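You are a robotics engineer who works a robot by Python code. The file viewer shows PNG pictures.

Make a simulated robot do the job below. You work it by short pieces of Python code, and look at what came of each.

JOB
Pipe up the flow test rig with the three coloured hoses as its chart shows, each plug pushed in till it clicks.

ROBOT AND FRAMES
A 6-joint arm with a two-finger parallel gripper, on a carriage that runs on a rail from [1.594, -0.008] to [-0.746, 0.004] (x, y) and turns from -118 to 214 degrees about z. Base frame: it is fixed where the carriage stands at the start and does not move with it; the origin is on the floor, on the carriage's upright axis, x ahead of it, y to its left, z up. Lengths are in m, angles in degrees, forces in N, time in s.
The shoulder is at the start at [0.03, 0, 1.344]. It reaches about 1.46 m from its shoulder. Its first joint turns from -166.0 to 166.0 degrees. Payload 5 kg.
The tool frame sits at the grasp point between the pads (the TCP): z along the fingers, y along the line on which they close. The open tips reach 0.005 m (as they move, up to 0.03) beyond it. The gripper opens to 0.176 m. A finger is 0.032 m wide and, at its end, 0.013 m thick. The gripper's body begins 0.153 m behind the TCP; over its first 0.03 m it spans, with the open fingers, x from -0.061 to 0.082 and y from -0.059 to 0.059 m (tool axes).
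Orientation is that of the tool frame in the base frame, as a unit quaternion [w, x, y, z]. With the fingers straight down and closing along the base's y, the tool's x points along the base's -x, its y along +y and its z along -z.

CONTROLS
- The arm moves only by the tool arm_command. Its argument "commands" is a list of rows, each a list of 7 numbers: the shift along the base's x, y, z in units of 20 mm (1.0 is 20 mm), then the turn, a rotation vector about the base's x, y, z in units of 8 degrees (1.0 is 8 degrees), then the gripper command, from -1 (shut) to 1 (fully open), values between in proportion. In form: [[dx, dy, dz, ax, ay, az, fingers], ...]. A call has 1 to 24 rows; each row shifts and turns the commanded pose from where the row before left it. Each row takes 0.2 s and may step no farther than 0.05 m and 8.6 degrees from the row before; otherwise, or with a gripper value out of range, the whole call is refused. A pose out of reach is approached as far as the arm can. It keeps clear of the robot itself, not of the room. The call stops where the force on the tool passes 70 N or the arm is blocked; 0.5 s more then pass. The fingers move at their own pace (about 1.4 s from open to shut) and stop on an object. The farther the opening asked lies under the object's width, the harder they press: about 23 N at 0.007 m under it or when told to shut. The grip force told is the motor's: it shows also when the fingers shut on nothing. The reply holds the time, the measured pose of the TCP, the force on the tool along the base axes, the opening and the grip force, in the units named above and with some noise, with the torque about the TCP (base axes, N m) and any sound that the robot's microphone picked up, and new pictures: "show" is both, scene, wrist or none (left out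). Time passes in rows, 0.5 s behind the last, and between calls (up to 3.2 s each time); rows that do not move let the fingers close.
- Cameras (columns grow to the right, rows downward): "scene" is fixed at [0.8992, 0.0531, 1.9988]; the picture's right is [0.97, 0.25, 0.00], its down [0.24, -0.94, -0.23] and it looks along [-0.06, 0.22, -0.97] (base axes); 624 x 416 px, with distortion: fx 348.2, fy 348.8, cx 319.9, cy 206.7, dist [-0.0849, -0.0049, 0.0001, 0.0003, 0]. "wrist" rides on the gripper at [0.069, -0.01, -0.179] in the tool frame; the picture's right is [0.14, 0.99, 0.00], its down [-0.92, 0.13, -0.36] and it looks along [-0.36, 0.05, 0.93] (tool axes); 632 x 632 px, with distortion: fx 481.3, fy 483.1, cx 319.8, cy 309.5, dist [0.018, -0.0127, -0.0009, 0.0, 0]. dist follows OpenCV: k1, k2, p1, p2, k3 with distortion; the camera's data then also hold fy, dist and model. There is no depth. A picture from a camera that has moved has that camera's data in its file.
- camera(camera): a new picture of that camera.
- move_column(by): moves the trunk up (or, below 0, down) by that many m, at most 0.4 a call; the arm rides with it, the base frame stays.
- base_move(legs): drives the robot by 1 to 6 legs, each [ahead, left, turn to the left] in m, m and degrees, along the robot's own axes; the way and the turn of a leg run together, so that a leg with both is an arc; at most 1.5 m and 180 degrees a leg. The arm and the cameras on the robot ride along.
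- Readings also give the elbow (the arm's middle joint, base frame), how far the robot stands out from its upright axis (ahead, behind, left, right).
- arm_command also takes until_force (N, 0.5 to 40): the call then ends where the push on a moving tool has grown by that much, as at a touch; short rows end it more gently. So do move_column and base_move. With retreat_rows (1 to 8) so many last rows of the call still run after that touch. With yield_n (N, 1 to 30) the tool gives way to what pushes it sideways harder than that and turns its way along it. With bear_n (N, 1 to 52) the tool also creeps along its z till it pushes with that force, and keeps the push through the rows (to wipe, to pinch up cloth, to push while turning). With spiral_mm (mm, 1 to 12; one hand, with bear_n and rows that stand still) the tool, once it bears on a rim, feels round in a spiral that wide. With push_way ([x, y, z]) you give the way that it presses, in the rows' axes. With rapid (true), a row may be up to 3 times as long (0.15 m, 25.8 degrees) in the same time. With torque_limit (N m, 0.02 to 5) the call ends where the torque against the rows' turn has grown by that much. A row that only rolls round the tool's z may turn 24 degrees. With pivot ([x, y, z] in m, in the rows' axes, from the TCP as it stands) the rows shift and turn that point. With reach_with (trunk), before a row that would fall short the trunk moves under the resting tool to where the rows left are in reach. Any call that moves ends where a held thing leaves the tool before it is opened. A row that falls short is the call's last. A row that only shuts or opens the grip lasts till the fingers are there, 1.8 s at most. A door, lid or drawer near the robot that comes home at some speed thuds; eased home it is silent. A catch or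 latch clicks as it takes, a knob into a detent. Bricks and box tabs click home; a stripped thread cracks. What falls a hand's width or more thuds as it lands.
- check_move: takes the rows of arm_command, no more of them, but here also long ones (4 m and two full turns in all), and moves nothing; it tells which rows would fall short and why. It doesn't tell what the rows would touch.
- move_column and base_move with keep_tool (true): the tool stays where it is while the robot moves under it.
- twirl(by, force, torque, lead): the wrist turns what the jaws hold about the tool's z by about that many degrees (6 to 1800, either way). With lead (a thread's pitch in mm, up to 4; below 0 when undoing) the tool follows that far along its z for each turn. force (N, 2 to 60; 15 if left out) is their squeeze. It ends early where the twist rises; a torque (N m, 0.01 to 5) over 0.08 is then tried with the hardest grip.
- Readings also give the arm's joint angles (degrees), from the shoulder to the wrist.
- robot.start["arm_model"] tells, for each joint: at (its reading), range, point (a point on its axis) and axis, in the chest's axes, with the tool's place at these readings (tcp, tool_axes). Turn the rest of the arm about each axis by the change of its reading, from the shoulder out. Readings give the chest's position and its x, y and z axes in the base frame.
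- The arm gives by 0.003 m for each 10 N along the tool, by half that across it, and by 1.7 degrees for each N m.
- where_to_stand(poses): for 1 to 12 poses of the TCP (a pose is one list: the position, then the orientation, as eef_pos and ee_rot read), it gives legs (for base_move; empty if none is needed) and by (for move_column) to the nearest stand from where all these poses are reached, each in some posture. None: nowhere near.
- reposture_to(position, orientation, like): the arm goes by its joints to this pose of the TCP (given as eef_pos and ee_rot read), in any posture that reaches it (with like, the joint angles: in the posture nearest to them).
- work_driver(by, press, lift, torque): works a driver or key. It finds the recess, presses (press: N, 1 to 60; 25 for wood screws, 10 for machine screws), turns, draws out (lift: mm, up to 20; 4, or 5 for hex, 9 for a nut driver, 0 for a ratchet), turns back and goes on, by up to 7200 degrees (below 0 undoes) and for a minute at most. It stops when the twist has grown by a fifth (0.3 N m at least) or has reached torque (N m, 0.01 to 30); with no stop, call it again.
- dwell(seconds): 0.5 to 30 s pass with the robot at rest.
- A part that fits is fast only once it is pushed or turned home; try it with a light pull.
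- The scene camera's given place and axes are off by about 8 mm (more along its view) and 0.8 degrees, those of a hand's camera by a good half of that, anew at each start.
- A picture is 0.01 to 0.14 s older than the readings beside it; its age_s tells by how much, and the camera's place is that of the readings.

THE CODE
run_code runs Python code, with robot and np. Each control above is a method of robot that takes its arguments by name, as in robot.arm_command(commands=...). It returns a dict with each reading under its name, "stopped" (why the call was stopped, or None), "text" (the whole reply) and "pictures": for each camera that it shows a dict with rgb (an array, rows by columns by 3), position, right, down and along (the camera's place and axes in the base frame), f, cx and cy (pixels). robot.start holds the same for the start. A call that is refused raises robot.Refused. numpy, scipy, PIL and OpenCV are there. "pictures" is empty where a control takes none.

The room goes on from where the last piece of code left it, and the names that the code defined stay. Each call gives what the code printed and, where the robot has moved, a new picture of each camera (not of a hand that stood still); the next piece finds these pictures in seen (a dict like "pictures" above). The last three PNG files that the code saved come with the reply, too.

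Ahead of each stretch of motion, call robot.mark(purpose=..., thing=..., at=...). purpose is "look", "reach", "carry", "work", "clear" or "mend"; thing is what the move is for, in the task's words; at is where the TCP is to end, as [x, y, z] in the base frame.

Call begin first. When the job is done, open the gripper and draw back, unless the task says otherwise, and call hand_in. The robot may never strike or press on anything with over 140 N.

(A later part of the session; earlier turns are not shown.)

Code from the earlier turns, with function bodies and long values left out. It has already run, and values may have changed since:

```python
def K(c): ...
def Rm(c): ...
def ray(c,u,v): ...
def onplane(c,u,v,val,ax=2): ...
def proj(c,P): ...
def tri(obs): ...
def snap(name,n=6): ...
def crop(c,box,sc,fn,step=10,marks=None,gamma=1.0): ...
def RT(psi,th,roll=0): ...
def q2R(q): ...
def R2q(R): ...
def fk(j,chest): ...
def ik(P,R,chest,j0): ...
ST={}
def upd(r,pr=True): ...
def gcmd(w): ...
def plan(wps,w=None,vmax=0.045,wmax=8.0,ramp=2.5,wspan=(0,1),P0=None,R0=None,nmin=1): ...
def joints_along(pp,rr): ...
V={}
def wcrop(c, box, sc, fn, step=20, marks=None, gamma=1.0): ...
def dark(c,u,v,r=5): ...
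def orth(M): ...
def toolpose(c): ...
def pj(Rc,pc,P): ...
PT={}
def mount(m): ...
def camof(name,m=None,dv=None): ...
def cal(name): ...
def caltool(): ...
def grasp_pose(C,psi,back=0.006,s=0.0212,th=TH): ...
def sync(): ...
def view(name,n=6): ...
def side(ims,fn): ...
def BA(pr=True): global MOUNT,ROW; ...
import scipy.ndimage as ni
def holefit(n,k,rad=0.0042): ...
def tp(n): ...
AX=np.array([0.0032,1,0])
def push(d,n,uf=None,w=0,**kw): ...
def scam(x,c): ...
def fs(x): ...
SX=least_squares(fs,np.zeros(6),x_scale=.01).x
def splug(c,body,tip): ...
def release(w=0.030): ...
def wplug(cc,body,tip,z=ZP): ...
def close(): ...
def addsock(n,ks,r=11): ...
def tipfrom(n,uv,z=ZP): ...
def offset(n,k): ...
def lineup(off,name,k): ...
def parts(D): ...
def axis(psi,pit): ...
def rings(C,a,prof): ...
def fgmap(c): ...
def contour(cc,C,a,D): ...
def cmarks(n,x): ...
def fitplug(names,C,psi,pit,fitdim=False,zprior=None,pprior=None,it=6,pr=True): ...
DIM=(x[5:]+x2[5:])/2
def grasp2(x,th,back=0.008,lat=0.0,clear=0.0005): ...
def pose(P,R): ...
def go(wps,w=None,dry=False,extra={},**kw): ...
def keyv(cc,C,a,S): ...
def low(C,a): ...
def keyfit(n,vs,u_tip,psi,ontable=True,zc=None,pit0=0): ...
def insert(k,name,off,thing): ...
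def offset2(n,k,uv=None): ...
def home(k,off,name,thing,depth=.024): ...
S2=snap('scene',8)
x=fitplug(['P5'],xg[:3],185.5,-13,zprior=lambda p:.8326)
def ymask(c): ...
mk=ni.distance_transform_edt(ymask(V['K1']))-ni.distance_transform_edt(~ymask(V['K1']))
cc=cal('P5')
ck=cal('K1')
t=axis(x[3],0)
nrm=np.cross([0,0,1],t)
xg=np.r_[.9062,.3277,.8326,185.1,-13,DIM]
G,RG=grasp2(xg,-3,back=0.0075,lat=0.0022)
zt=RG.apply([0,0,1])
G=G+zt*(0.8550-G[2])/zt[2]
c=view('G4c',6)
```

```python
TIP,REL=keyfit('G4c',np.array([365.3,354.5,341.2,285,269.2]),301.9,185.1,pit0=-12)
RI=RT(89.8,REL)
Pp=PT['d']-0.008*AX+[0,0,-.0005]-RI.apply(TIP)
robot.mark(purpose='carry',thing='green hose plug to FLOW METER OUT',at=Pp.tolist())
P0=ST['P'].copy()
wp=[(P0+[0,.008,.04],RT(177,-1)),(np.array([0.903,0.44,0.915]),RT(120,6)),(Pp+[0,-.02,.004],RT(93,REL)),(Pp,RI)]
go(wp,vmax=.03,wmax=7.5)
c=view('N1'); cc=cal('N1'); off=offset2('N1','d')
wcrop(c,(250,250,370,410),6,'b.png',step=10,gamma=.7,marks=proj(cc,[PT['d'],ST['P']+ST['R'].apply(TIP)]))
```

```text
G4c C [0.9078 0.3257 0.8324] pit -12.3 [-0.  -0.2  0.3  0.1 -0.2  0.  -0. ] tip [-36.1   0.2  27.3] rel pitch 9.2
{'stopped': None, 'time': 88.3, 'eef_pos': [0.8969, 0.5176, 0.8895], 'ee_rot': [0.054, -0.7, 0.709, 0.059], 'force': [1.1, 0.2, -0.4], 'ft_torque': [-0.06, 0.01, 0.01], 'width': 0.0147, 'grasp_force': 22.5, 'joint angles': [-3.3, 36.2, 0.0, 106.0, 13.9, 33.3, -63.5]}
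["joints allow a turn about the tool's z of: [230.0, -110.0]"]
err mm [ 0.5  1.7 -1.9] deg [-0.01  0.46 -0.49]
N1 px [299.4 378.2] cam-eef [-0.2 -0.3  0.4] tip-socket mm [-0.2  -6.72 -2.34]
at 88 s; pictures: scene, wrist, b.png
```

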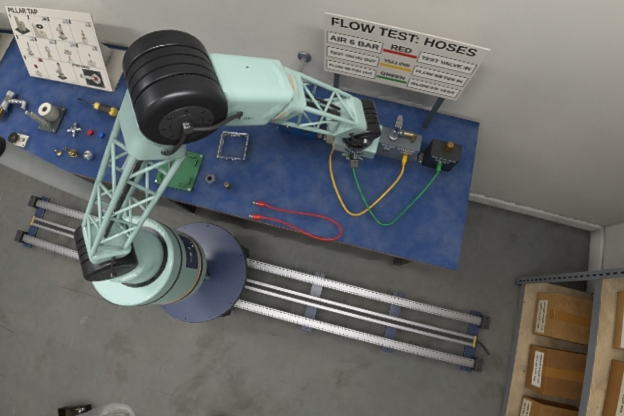

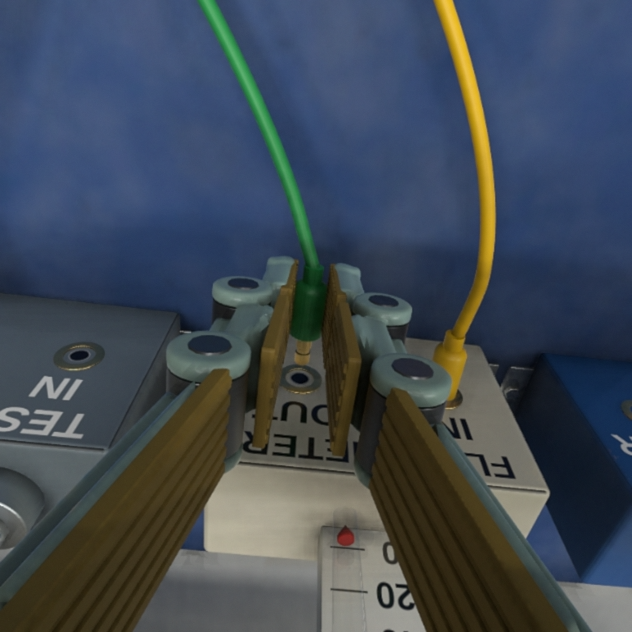

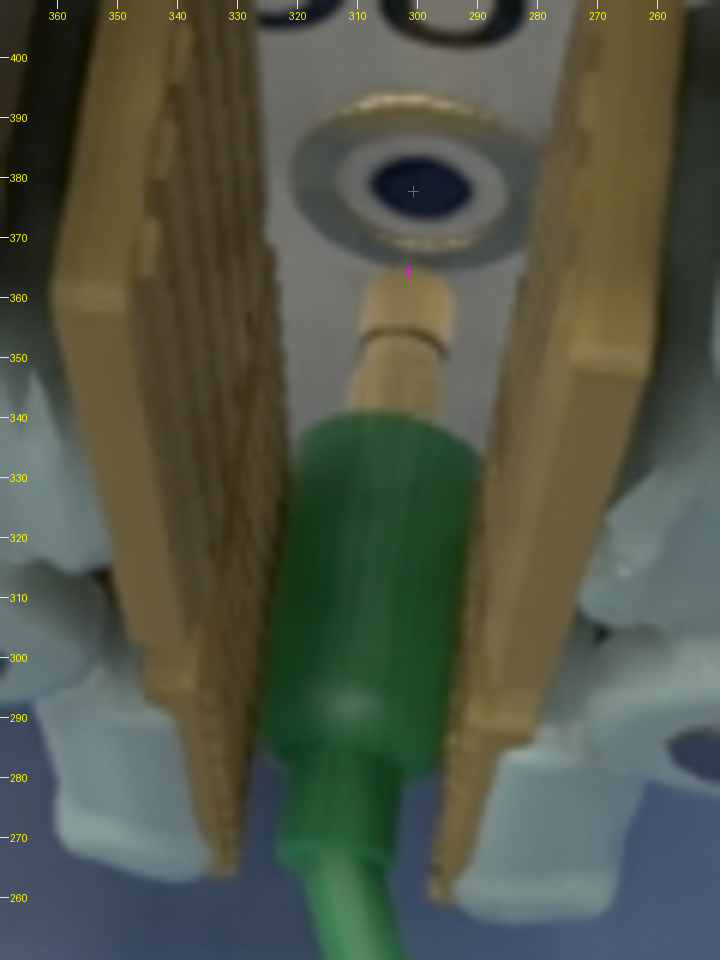

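```python
r=home('d',off,'N2','green plug into FLOW METER OUT',depth=.0235)
if 'snap' in r['text']:
    fy=-r['force'][1]
    r=push(-AX*(fy+6)/3200,4,uf=fy+8)
    c=view('N3',3); print('depth',(ST['P']+ST['R'].apply(TIP)-PT['d'])*1e3)
    wcrop(c,(250,250,360,400),6,'a.png',step=10,gamma=.6)
```

```text
{'stopped': None, 'time': 91.3, 'eef_pos': [0.8958, 0.5408, 0.8932], 'ee_rot': [0.048, -0.703, 0.708, 0.054], 'force': [-2.1, -17.5, 3.6], 'ft_torque': [-0.43, 0.05, 0.08], 'width': 0.0147, 'grasp_force': 23.3, 'joint angles': [-5.0, 37.2, 0.0, 103.2, 11.8, 35.3, -60.1]}
["joints allow a turn about the tool's z of: [230.0, -110.0]", 'heard: snap']
depth [ 0.07151763 17.3631429  -0.11315539]
{'stopped': None, 'time': 92.3, 'eef_pos': [0.8957, 0.5407, 0.893], 'ee_rot': [0.055, -0.701, 0.708, 0.059], 'force': [0.1, -0.4, -1.5], 'ft_torque': [0.0, -0.06, 0.12], 'width': 0.0147, 'grasp_force': 22.5, 'joint angles': [-4.7, 37.0, 0.0, 103.9, 13.2, 34.4, -61.6]}
["joints allow a turn about the tool's z of: [230.0, -110.0]"]
depth [-0.17839217 17.17354461  1.03158456]
at 92 s; pictures: scene, wrist, b.png, a.png
```

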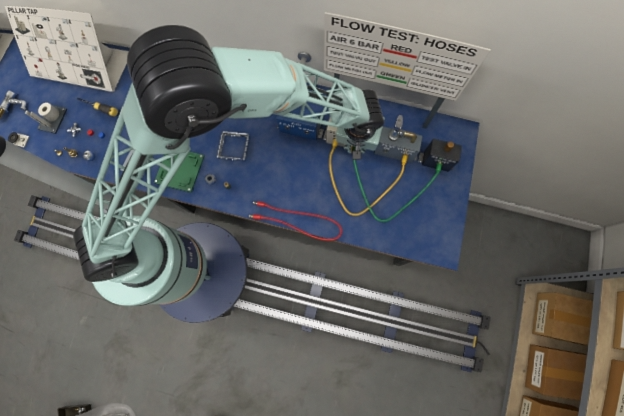

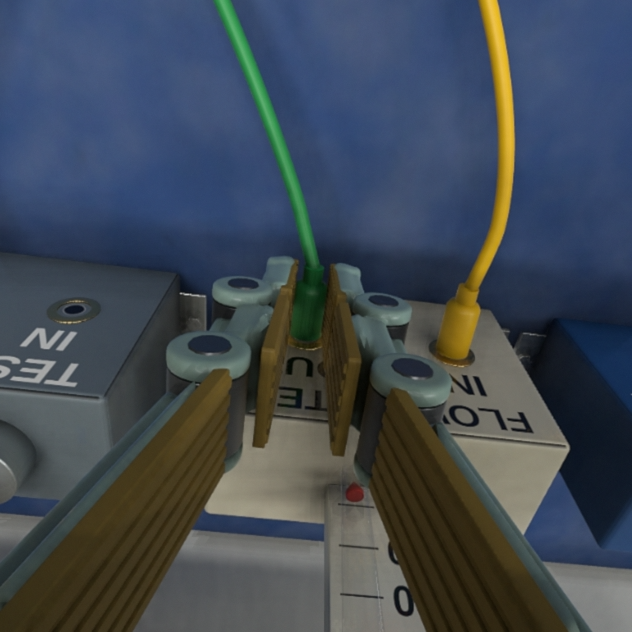

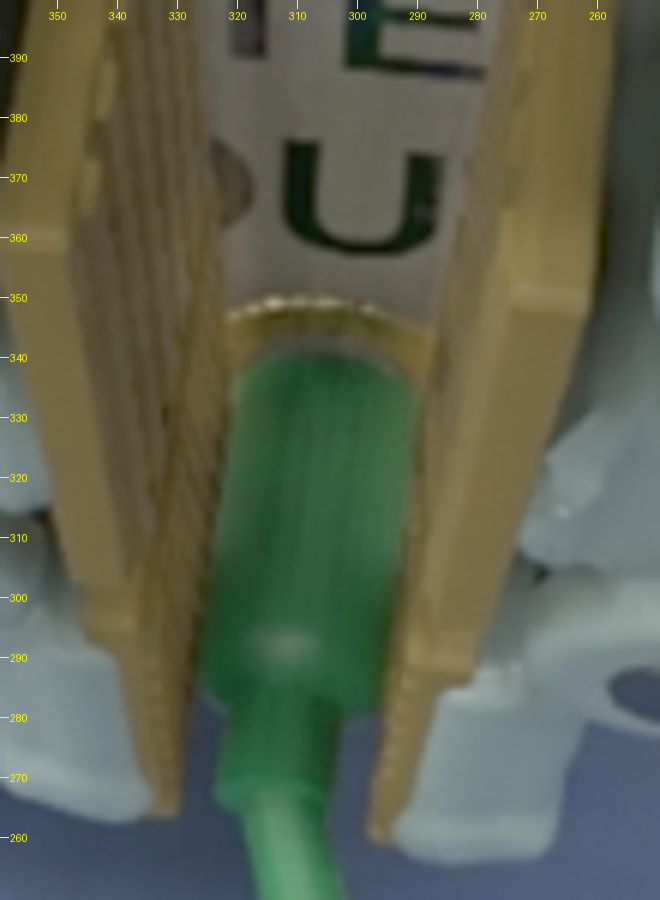

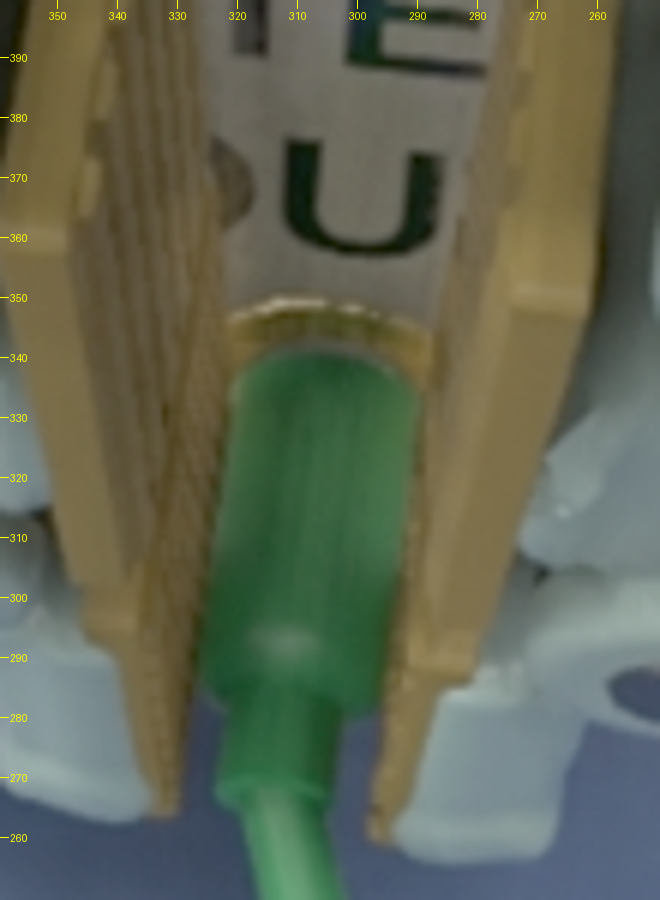

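```python
r=push(-AX*.003,2,uf=10)
c=view('N4',3); print('depth',(ST['P']+ST['R'].apply(TIP)-PT['d'])*1e3)
S3=snap('scene',8)
B1,p1=splug(S3,(260.5,203.6),(253,202.3)); B2,p2=splug(S3,(257,216.7),(249,215.8))
xr1=fitplug(['L2','P4','G3','K1'],B1,p1,-3); xr2=fitplug(['L2','P4','K1'],B2,p2,-3)
side([wcrop(V['P4'],(490,190,632,320),5,None,step=10,gamma=.7,marks=cmarks('P4',xr1)+cmarks('P4',xr2)),wcrop(c,(250,250,360,400),5,None,step=10,gamma=.6)],'a.png')
crop(S3,(230,130,480,280),5,'b.png',gamma=.8)
```

```text
{'stopped': None, 'time': 93.0, 'eef_pos': [0.8958, 0.5405, 0.8933], 'ee_rot': [0.056, -0.702, 0.708, 0.06], 'force': [-1.6, 8.3, -2.4], 'ft_torque': [0.03, 0.03, 0.12], 'width': 0.0147, 'grasp_force': 22.8, 'joint angles': [-4.6, 36.9, 0.0, 103.9, 13.6, 34.4, -62.0]}
["joints allow a turn about the tool's z of: [230.0, -110.0]"]
depth [ 0.80795846 15.39544149 -0.29809699]
[0.6293 0.2878 0.83  ] 183.9
[0.6305 0.2409 0.83  ] 187.5
['L2', 'P4', 'G3', 'K1'] C [0.6309 0.2891 0.8299] psi 183.9 pit -6.7 rms 0.66 n 385 
['L2', 'P4', 'K1'] C [0.6271 0.2393 0.8239] psi 188.5 pit -4.9 rms 0.45 n 142
at 93 s; pictures: scene, wrist, a.png, b.png
```

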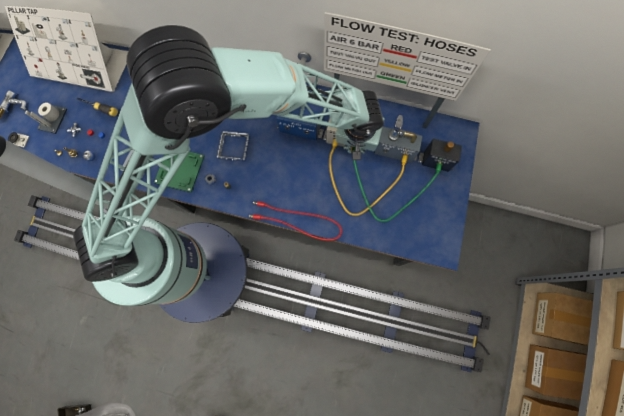

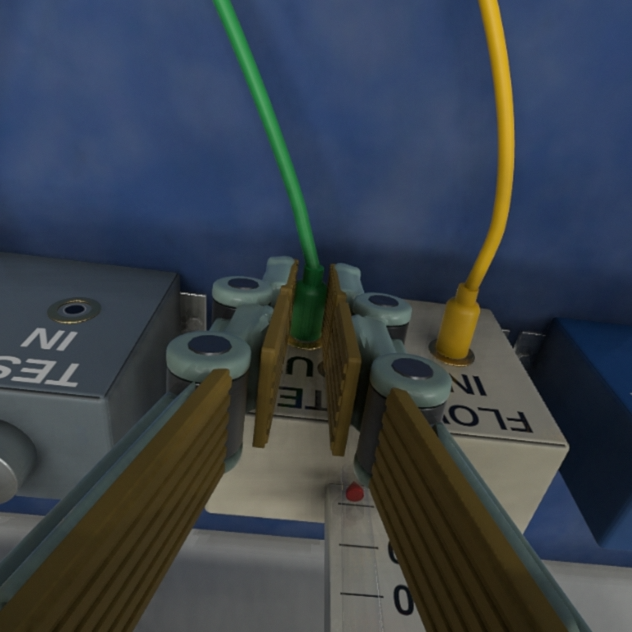

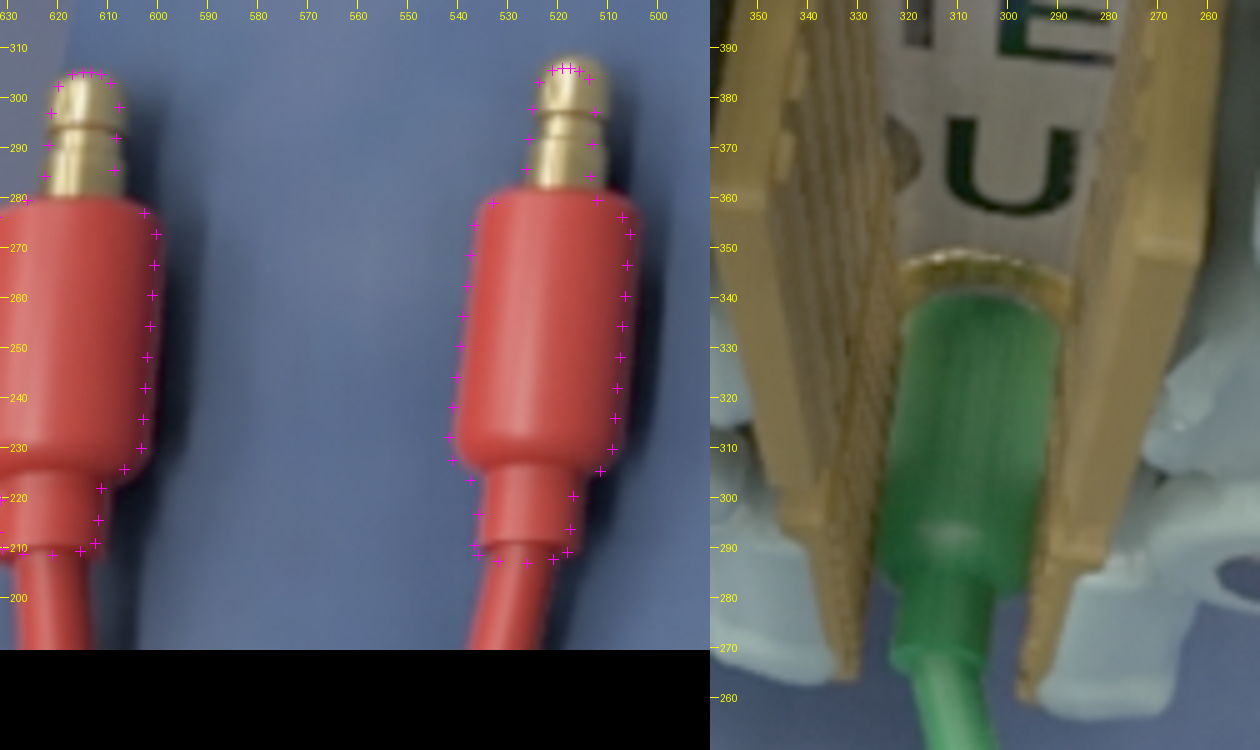

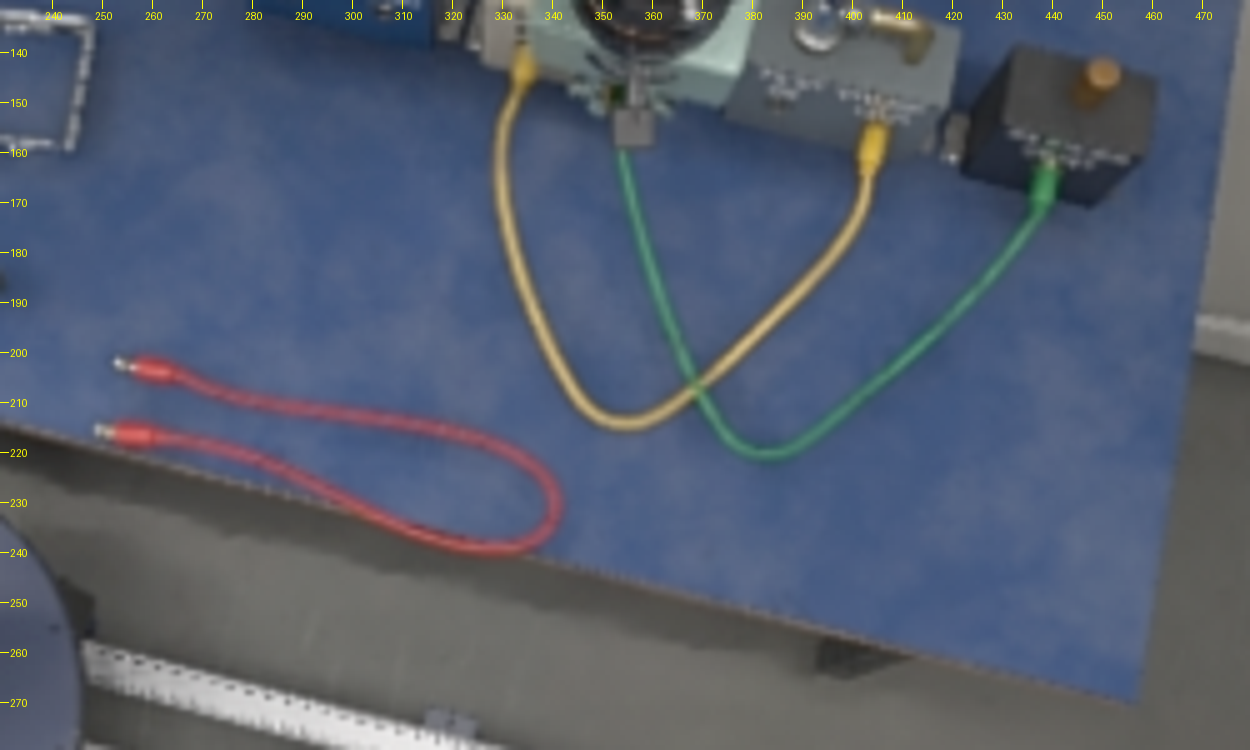

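```python
robot.mark(purpose='clear',thing='green plug in FLOW METER OUT',at=(ST['P']+[0,-.012,.04]).tolist())
release(0.028)
xr=np.r_[.630,.288,.830,184,0,DIM]
G,RG=grasp2(xr,9); print(G)
P0=ST['P'].copy()
wp=[(P0+[0,-.011,.040],RI),(np.array([0.77,0.41,0.945]),RT(135,9)),(G+[0.002,0,0.030],RG)]
robot.mark(purpose='reach',thing='red hose, first plug',at=G.tolist())
go(wp,vmax=.035)
c=view('P6'); cc=cal('P6')
x=fitplug(['P6'],xr[:3],*xr[3:5],zprior=lambda p:.830)
wcrop(c,(230,200,400,380),6,'a.png',step=10,gamma=.7,marks=cmarks('P6',x))
```

```text
{'stopped': None, 'time': 94.4, 'eef_pos': [0.8956, 0.5407, 0.8934], 'ee_rot': [0.054, -0.701, 0.708, 0.058], 'force': [0.1, -0.4, -0.1], 'ft_torque': [0.0, -0.01, 0.0], 'width': 0.0277, 'grasp_force': 0.1, 'joint angles': [-4.8, 37.0, 0.0, 103.8, 13.0, 34.4, -61.3]}
['mean force: [-0.3, 0.0, -0.04]', "joints allow a turn about the tool's z of: [230.0, -110.0]"]
[0.64139252 0.28879664 0.85159516]
{'stopped': None, 'time': 98.0, 'eef_pos': [0.6435, 0.286, 0.8815], 'ee_rot': [0.0, 0.996, 0.034, -0.08], 'force': [1.0, 0.6, -0.1], 'ft_torque': [0.02, 0.03, -0.02], 'width': 0.0277, 'grasp_force': 0.0, 'joint angles': [-1.1, 22.9, 0.0, 139.9, 11.5, 25.3, -159.7]}
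["joints allow a turn about the tool's z of: [330.0, -10.0]"]
err mm [ 0.1 -2.8 -0.1] deg [ 0.3   0.19 -0.11]
['P6'] C [0.631  0.2895 0.83  ] psi 181.2 pit -3.7 rms 0.20 n 134
at 98 s; pictures: scene, wrist, a.png
```

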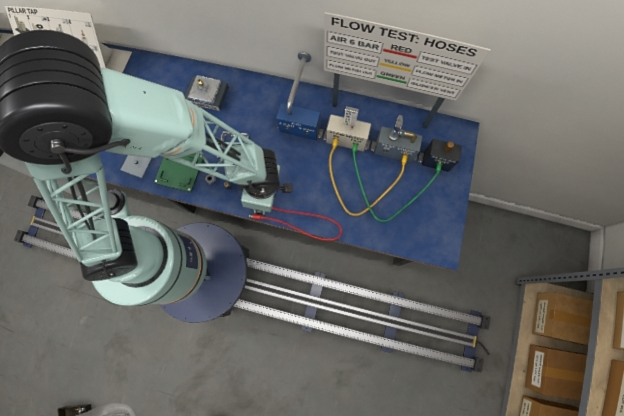

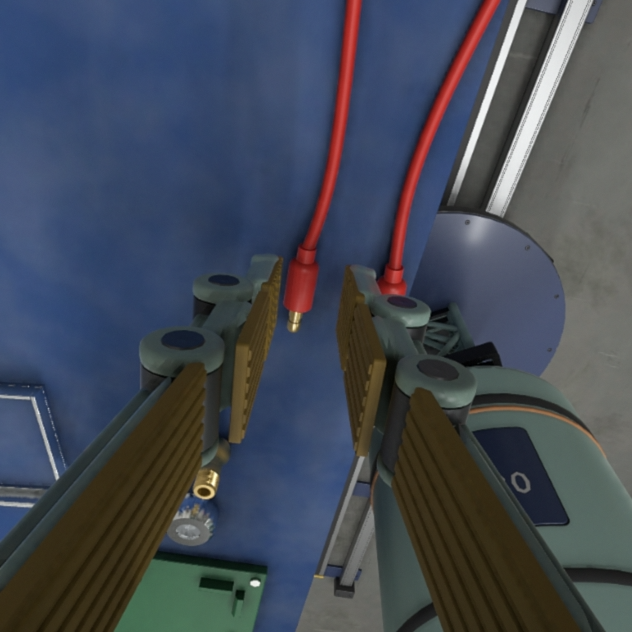

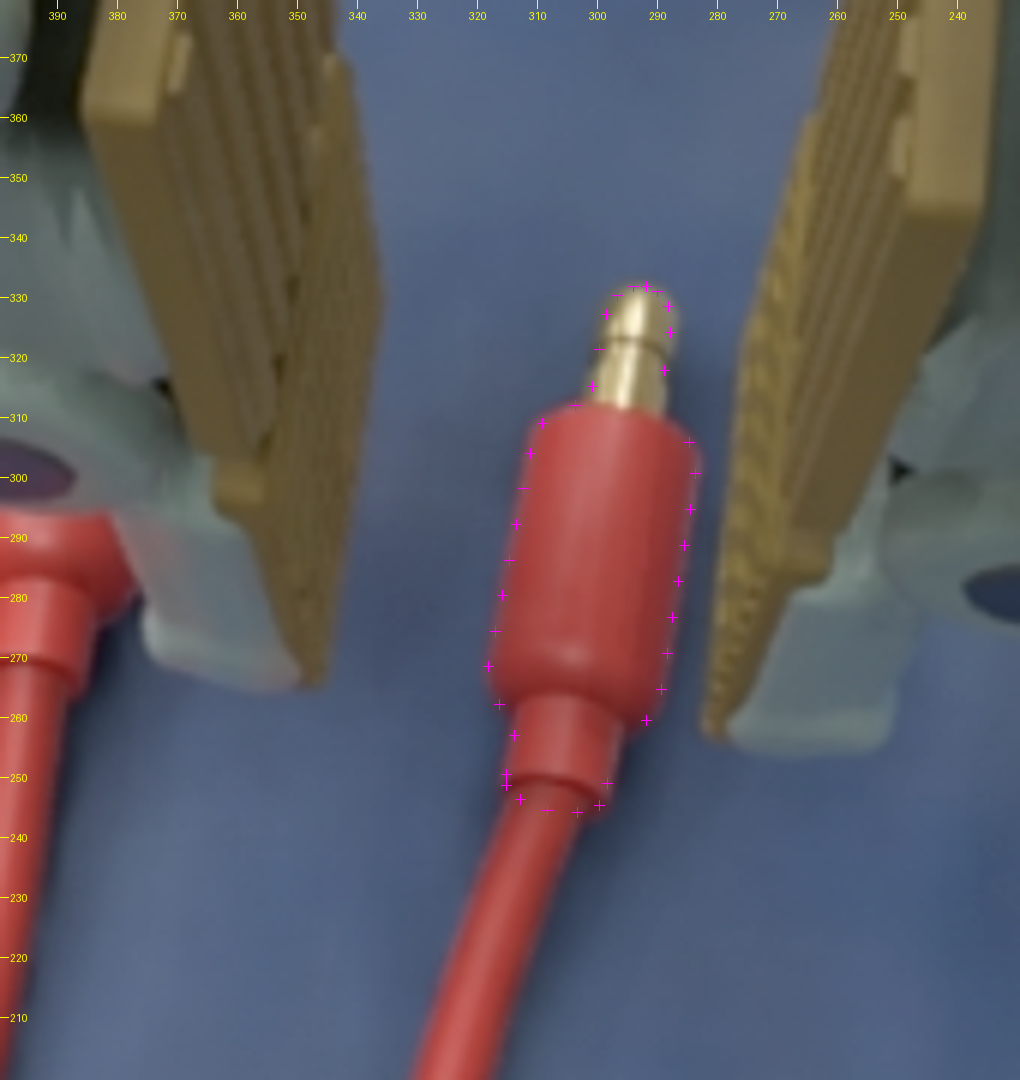

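```python
x=fitplug(['P6'],x[:3],*x[3:5],zprior=lambda p:.8307)
G,RG=grasp2(x,7,back=0.0078,lat=-0.001); print(G,ST['P'])
r=go([(G+[0,0,.012],RG),(G,RG)],vmax=.01,ramp=1,extra=dict(until_force=4))
c=view('G5',3); print((ST['P']-G)*1e3)
wcrop(c,(240,230,400,400),5,'b.png',step=10,gamma=.7)
if ST['P'][2]<0.8535:
    r=close(); c=view('G5c',6); wcrop(c,(250,230,370,390),7,'a.png',step=10,gamma=.7)
```

```text
['P6'] C [0.6313 0.2895 0.8307] psi 181.2 pit -4.0 rms 0.19 n 134 
[0.64152467 0.29072516 0.85116356] [0.64379196 0.28528684 0.8813014 ]
{'stopped': "stopped in row 5: the force on the tool changed by as much as was asked; the commanded pose now lies on the row's line, as far along as the tool got", 'time': 100.2, 'eef_pos': [0.6401, 0.2907, 0.8507], 'ee_rot': [0.005, 0.998, 0.011, -0.06], 'force': [0.0, 0.5, 1.0], 'ft_torque': [-0.01, 0.01, 0.03], 'width': 0.0277, 'grasp_force': 0.1, 'joint angles': [-2.8, 25.8, 0.0, 141.9, 11.6, 18.6, -155.8]}
["joints allow a turn about the tool's z of: [330.0, -10.0]", "stopped in row 5: the force on the tool changed by as much as was asked; the commanded pose now lies on the row's line, as far along as the tool got"]
err mm [-1.4 -0.  -0.5] deg [-0.49 -0.12  0.13]
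[ 0.00663641 -0.12687252 -0.84237707]
{'stopped': None, 'time': 101.2, 'eef_pos': [0.6401, 0.2907, 0.8506], 'ee_rot': [0.005, 0.998, 0.011, -0.06], 'force': [0.3, -0.3, 0.5], 'ft_torque': [-0.02, 0.02, 0.01], 'width': 0.0147, 'grasp_force': 22.7, 'joint angles': [-2.8, 25.8, 0.0, 141.9, 11.6, 18.6, -155.8]}
["joints allow a turn about the tool's z of: [330.0, -10.0]"]
at 101 s; pictures: scene, wrist, b.png, a.png
```

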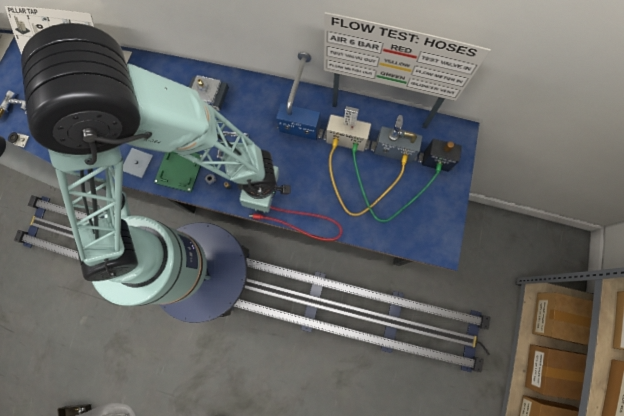

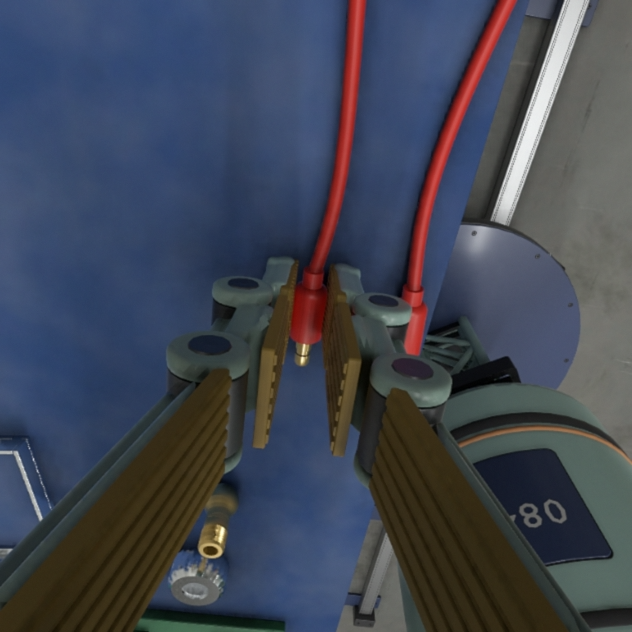

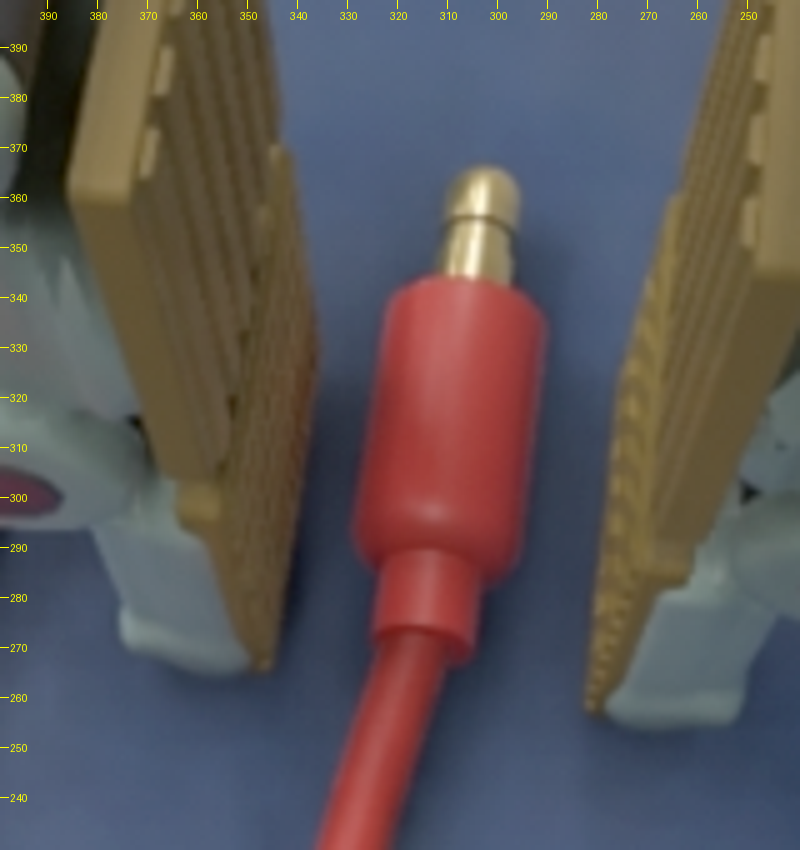

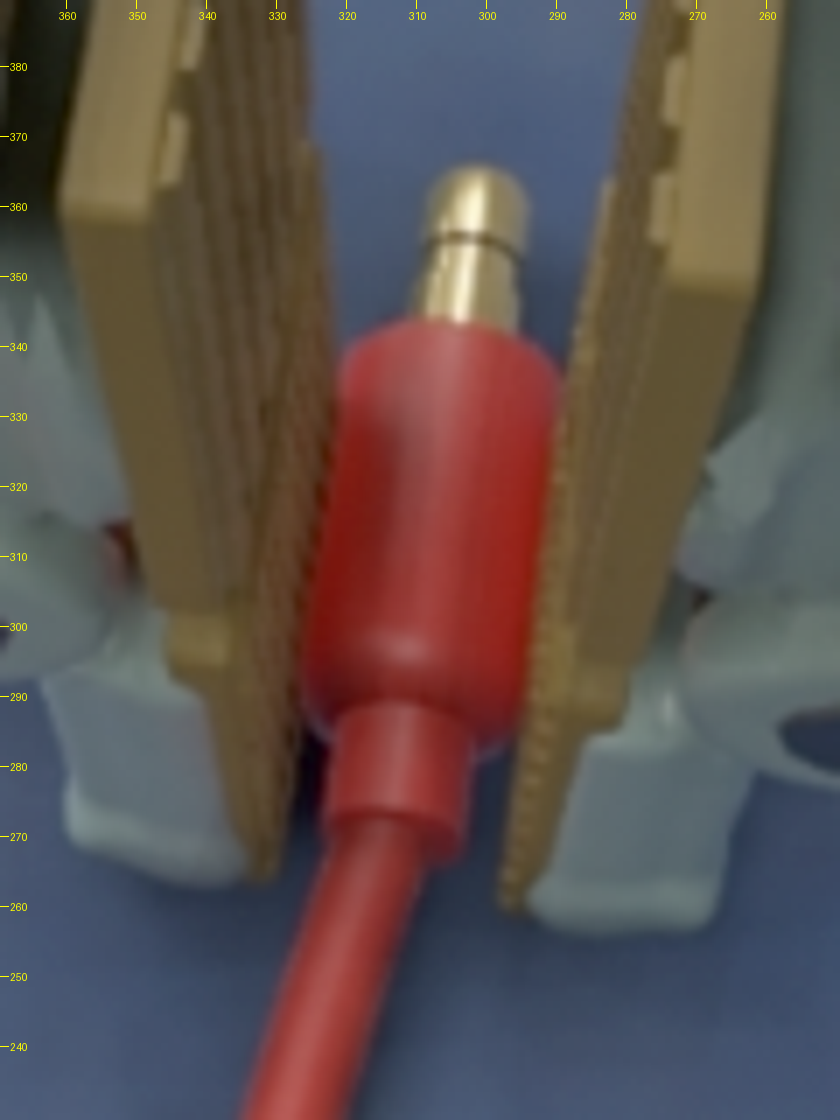

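```python
TIP,REL=keyfit('G5c',np.array([365.8,355.5,343.8,289.3,273.7]),301.5,181.2,pit0=-4)
RI=RT(89.8,REL)
Pp=PT['e']-0.008*AX+[0,0,-.0005]-RI.apply(TIP)
robot.mark(purpose='carry',thing='red hose plug to TEST VALVE IN',at=Pp.tolist())
P0=ST['P'].copy()
wp=[(P0+[0.003,.045,.05],RT(183,0)),(np.array([0.66,0.40,0.97]),RT(185,-6)),(np.array([0.71,0.46,1.02]),RT(184,-8))]
go(wp,vmax=.025)
c=view('K3',1); S2=snap('scene',1); crop(S2,(230,130,480,280),5,'a.png',gamma=.8)
```

```text
G5c C [0.6327 0.2902 0.8313] pit -6.3 [-0.1  0.   0.2 -0.1 -0.  -0.  -0. ] tip [-35.9  -0.   26.8] rel pitch 13.1
{'stopped': None, 'time': 104.5, 'eef_pos': [0.7118, 0.4588, 1.0217], 'ee_rot': [-0.004, 0.997, 0.035, 0.069], 'force': [-0.5, 0.3, -0.8], 'ft_torque': [0.01, 0.01, -0.06], 'width': 0.0147, 'grasp_force': 22.7, 'joint angles': [-17.0, 16.3, 0.0, 122.6, -9.8, 35.9, -125.6]}
["joints allow a turn about the tool's z of: [290.0, -40.0]"]
err mm [ 1.8 -1.2  1.7] deg [0.17 0.09 0.03]
at 104 s; pictures: scene, wrist, a.png
```

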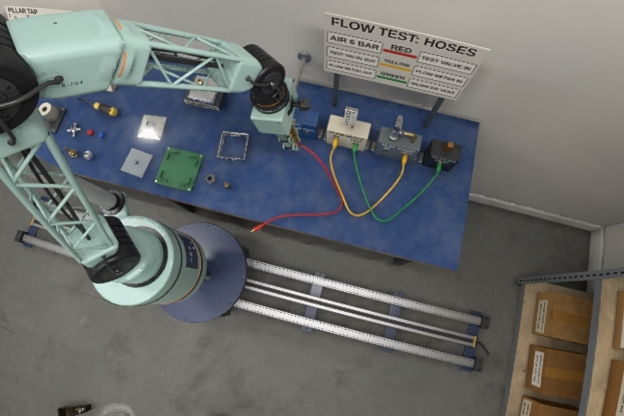

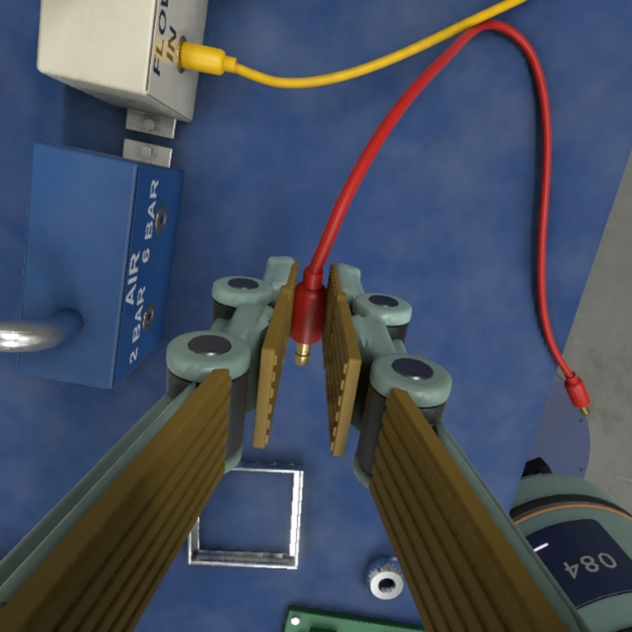

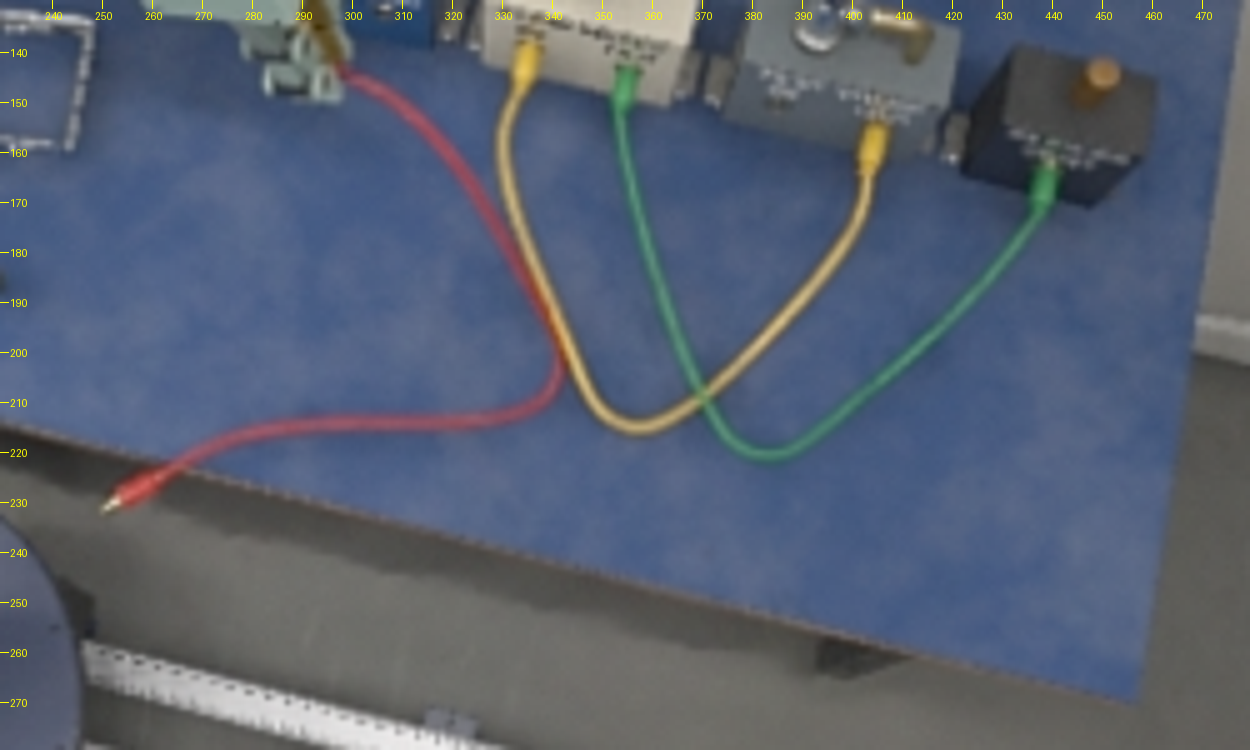

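```python
c=view('K3',1); S2=snap('scene',1)
print(tri([(cal('K3'),577,391),(scam(SX,S2),256.5,227.5)]),tri([(cal('K3'),492,25),(scam(SX,S2),341.5,203)]))
wp=[(np.array([0.79,0.468,1.07]),RT(184,-10)),(np.array([0.93,0.47,1.09]),RT(180,-10))]
go(wp,vmax=.025)
c=view('K4',1); S2=snap('scene',1); crop(S2,(230,130,480,280),5,'a.png',gamma=.8)
```

```text
(array([0.63792474, 0.20617655, 0.81761238]), [array([-0.4,  1.6]), array([0.4, 0.1])]) (array([0.89946731, 0.36002303, 0.81986099]), [array([0.6, 2.4]), array([ 0.4, -0.2])])
{'stopped': None, 'time': 107.3, 'eef_pos': [0.9272, 0.4719, 1.0906], 'ee_rot': [0.001, 0.996, 0.001, 0.088], 'force': [1.0, -0.1, -1.0], 'ft_torque': [0.0, 0.02, 0.03], 'width': 0.0147, 'grasp_force': 23.5, 'joint angles': [-5.2, 24.3, 0.0, 99.1, -8.5, 49.1, -136.0]}
["joints allow a turn about the tool's z of: [300.0, -30.0]"]
err mm [-2.8  1.9  0.6] deg [-0.12 -0.1   0.1 ]
at 107 s; pictures: scene, wrist, a.png
```

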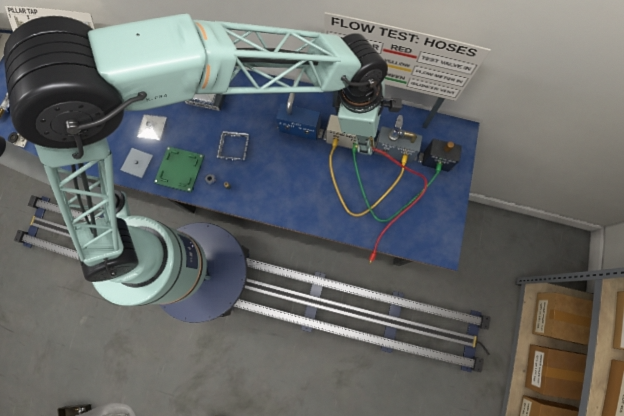

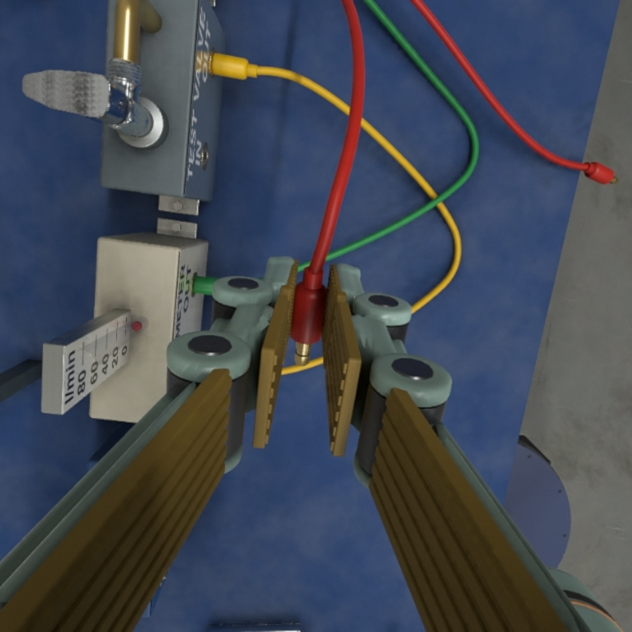

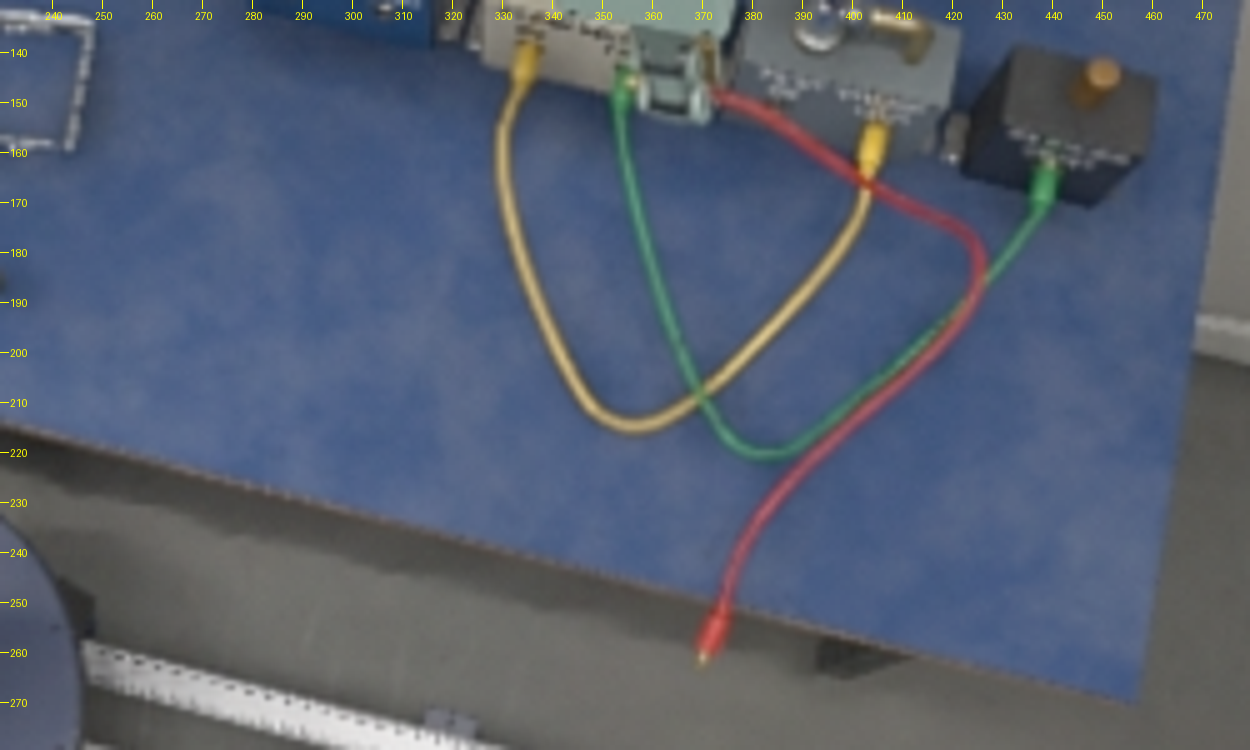

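```python
c=view('K4',1); S2=snap('scene',1)
print(tri([(cal('K4'),600,173),(scam(SX,S2),372.2,256)]))
wp=[(np.array([0.925,0.50,1.13]),RT(152,-5)),(np.array([0.93,0.52,1.13]),RT(112,4))]
go(wp,vmax=.02,wmax=6)
c=view('K5',1); S2=snap('scene',1); crop(S2,(230,130,480,280),5,'a.png',gamma=.8)
```

```text
(array([1.03960898, 0.20719432, 0.81328987]), [array([ 0.1, -0.3]), array([-0.1, -0. ])])
{'stopped': None, 'time': 111.0, 'eef_pos': [0.93, 0.5204, 1.13], 'ee_rot': [-0.022, 0.827, -0.561, -0.032], 'force': [-0.1, -0.5, -0.2], 'ft_torque': [0.03, 0.0, 0.04], 'width': 0.0152, 'grasp_force': 22.6, 'joint angles': [-3.5, 28.5, 0.0, 85.9, 4.5, 64.4, -76.3]}
["joints allow a turn about the tool's z of: [240.0, -90.0]"]
err mm [0.  0.4 0. ] deg [ 0.43  0.14 -0.3 ]
at 111 s; pictures: scene, wrist, a.png
```

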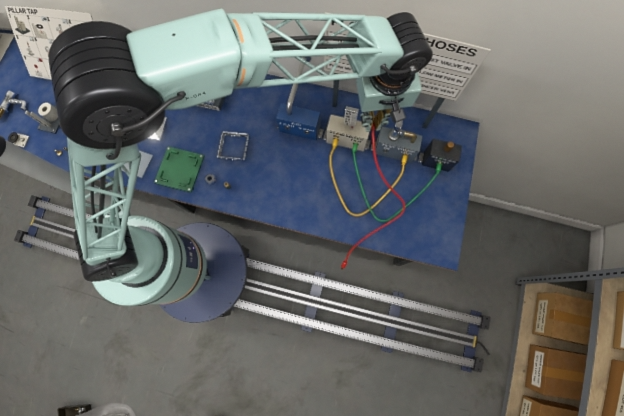

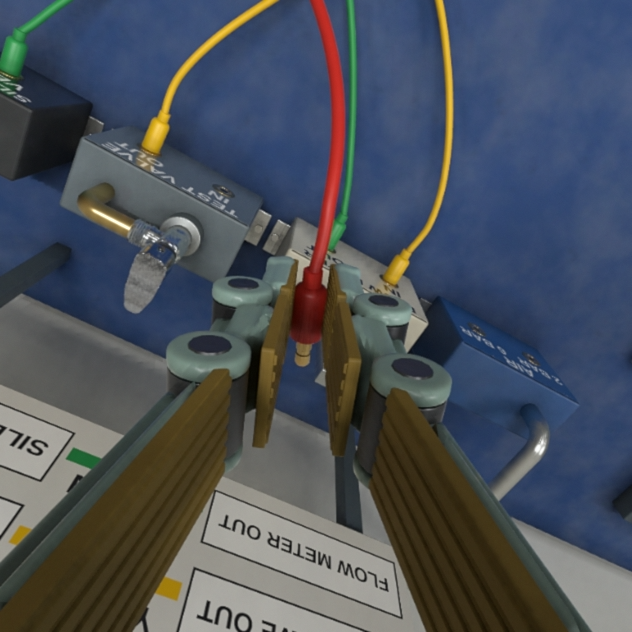

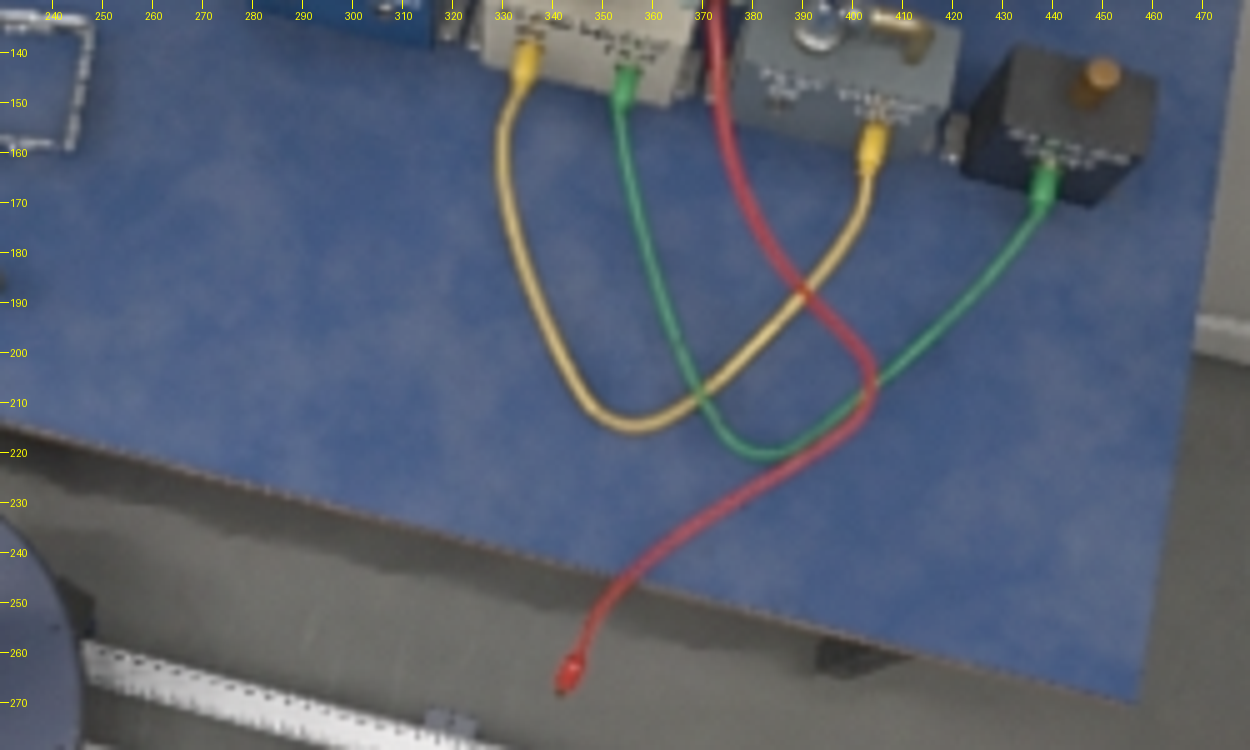

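```python
robot.mark(purpose='mend',thing='red hose, free end back onto the bench',at=[0.98,0.53,1.23])
wp=[(np.array([0.98,0.53,1.23]),RT(85,6))]
go(wp,vmax=.018,wmax=4)
c=view('K6',1); S2=snap('scene',1); crop(S2,(230,130,480,280),5,'a.png',gamma=.8)
```

```text
{'stopped': None, 'time': 113.4, 'eef_pos': [0.9817, 0.5279, 1.2304], 'ee_rot': [0.038, -0.674, 0.737, 0.036], 'force': [-0.2, 0.9, -0.4], 'ft_torque': [-0.03, -0.01, -0.01], 'width': 0.0152, 'grasp_force': 22.9, 'joint angles': [-1.5, 29.3, 0.0, 72.1, 4.8, 74.8, -50.6]}
["joints allow a turn about the tool's z of: [220.0, -120.0]"]
err mm [ 1.7 -2.1  0.4] deg [ 0.01  0.11 -0.11]
at 113 s; pictures: scene, wrist, a.png
```

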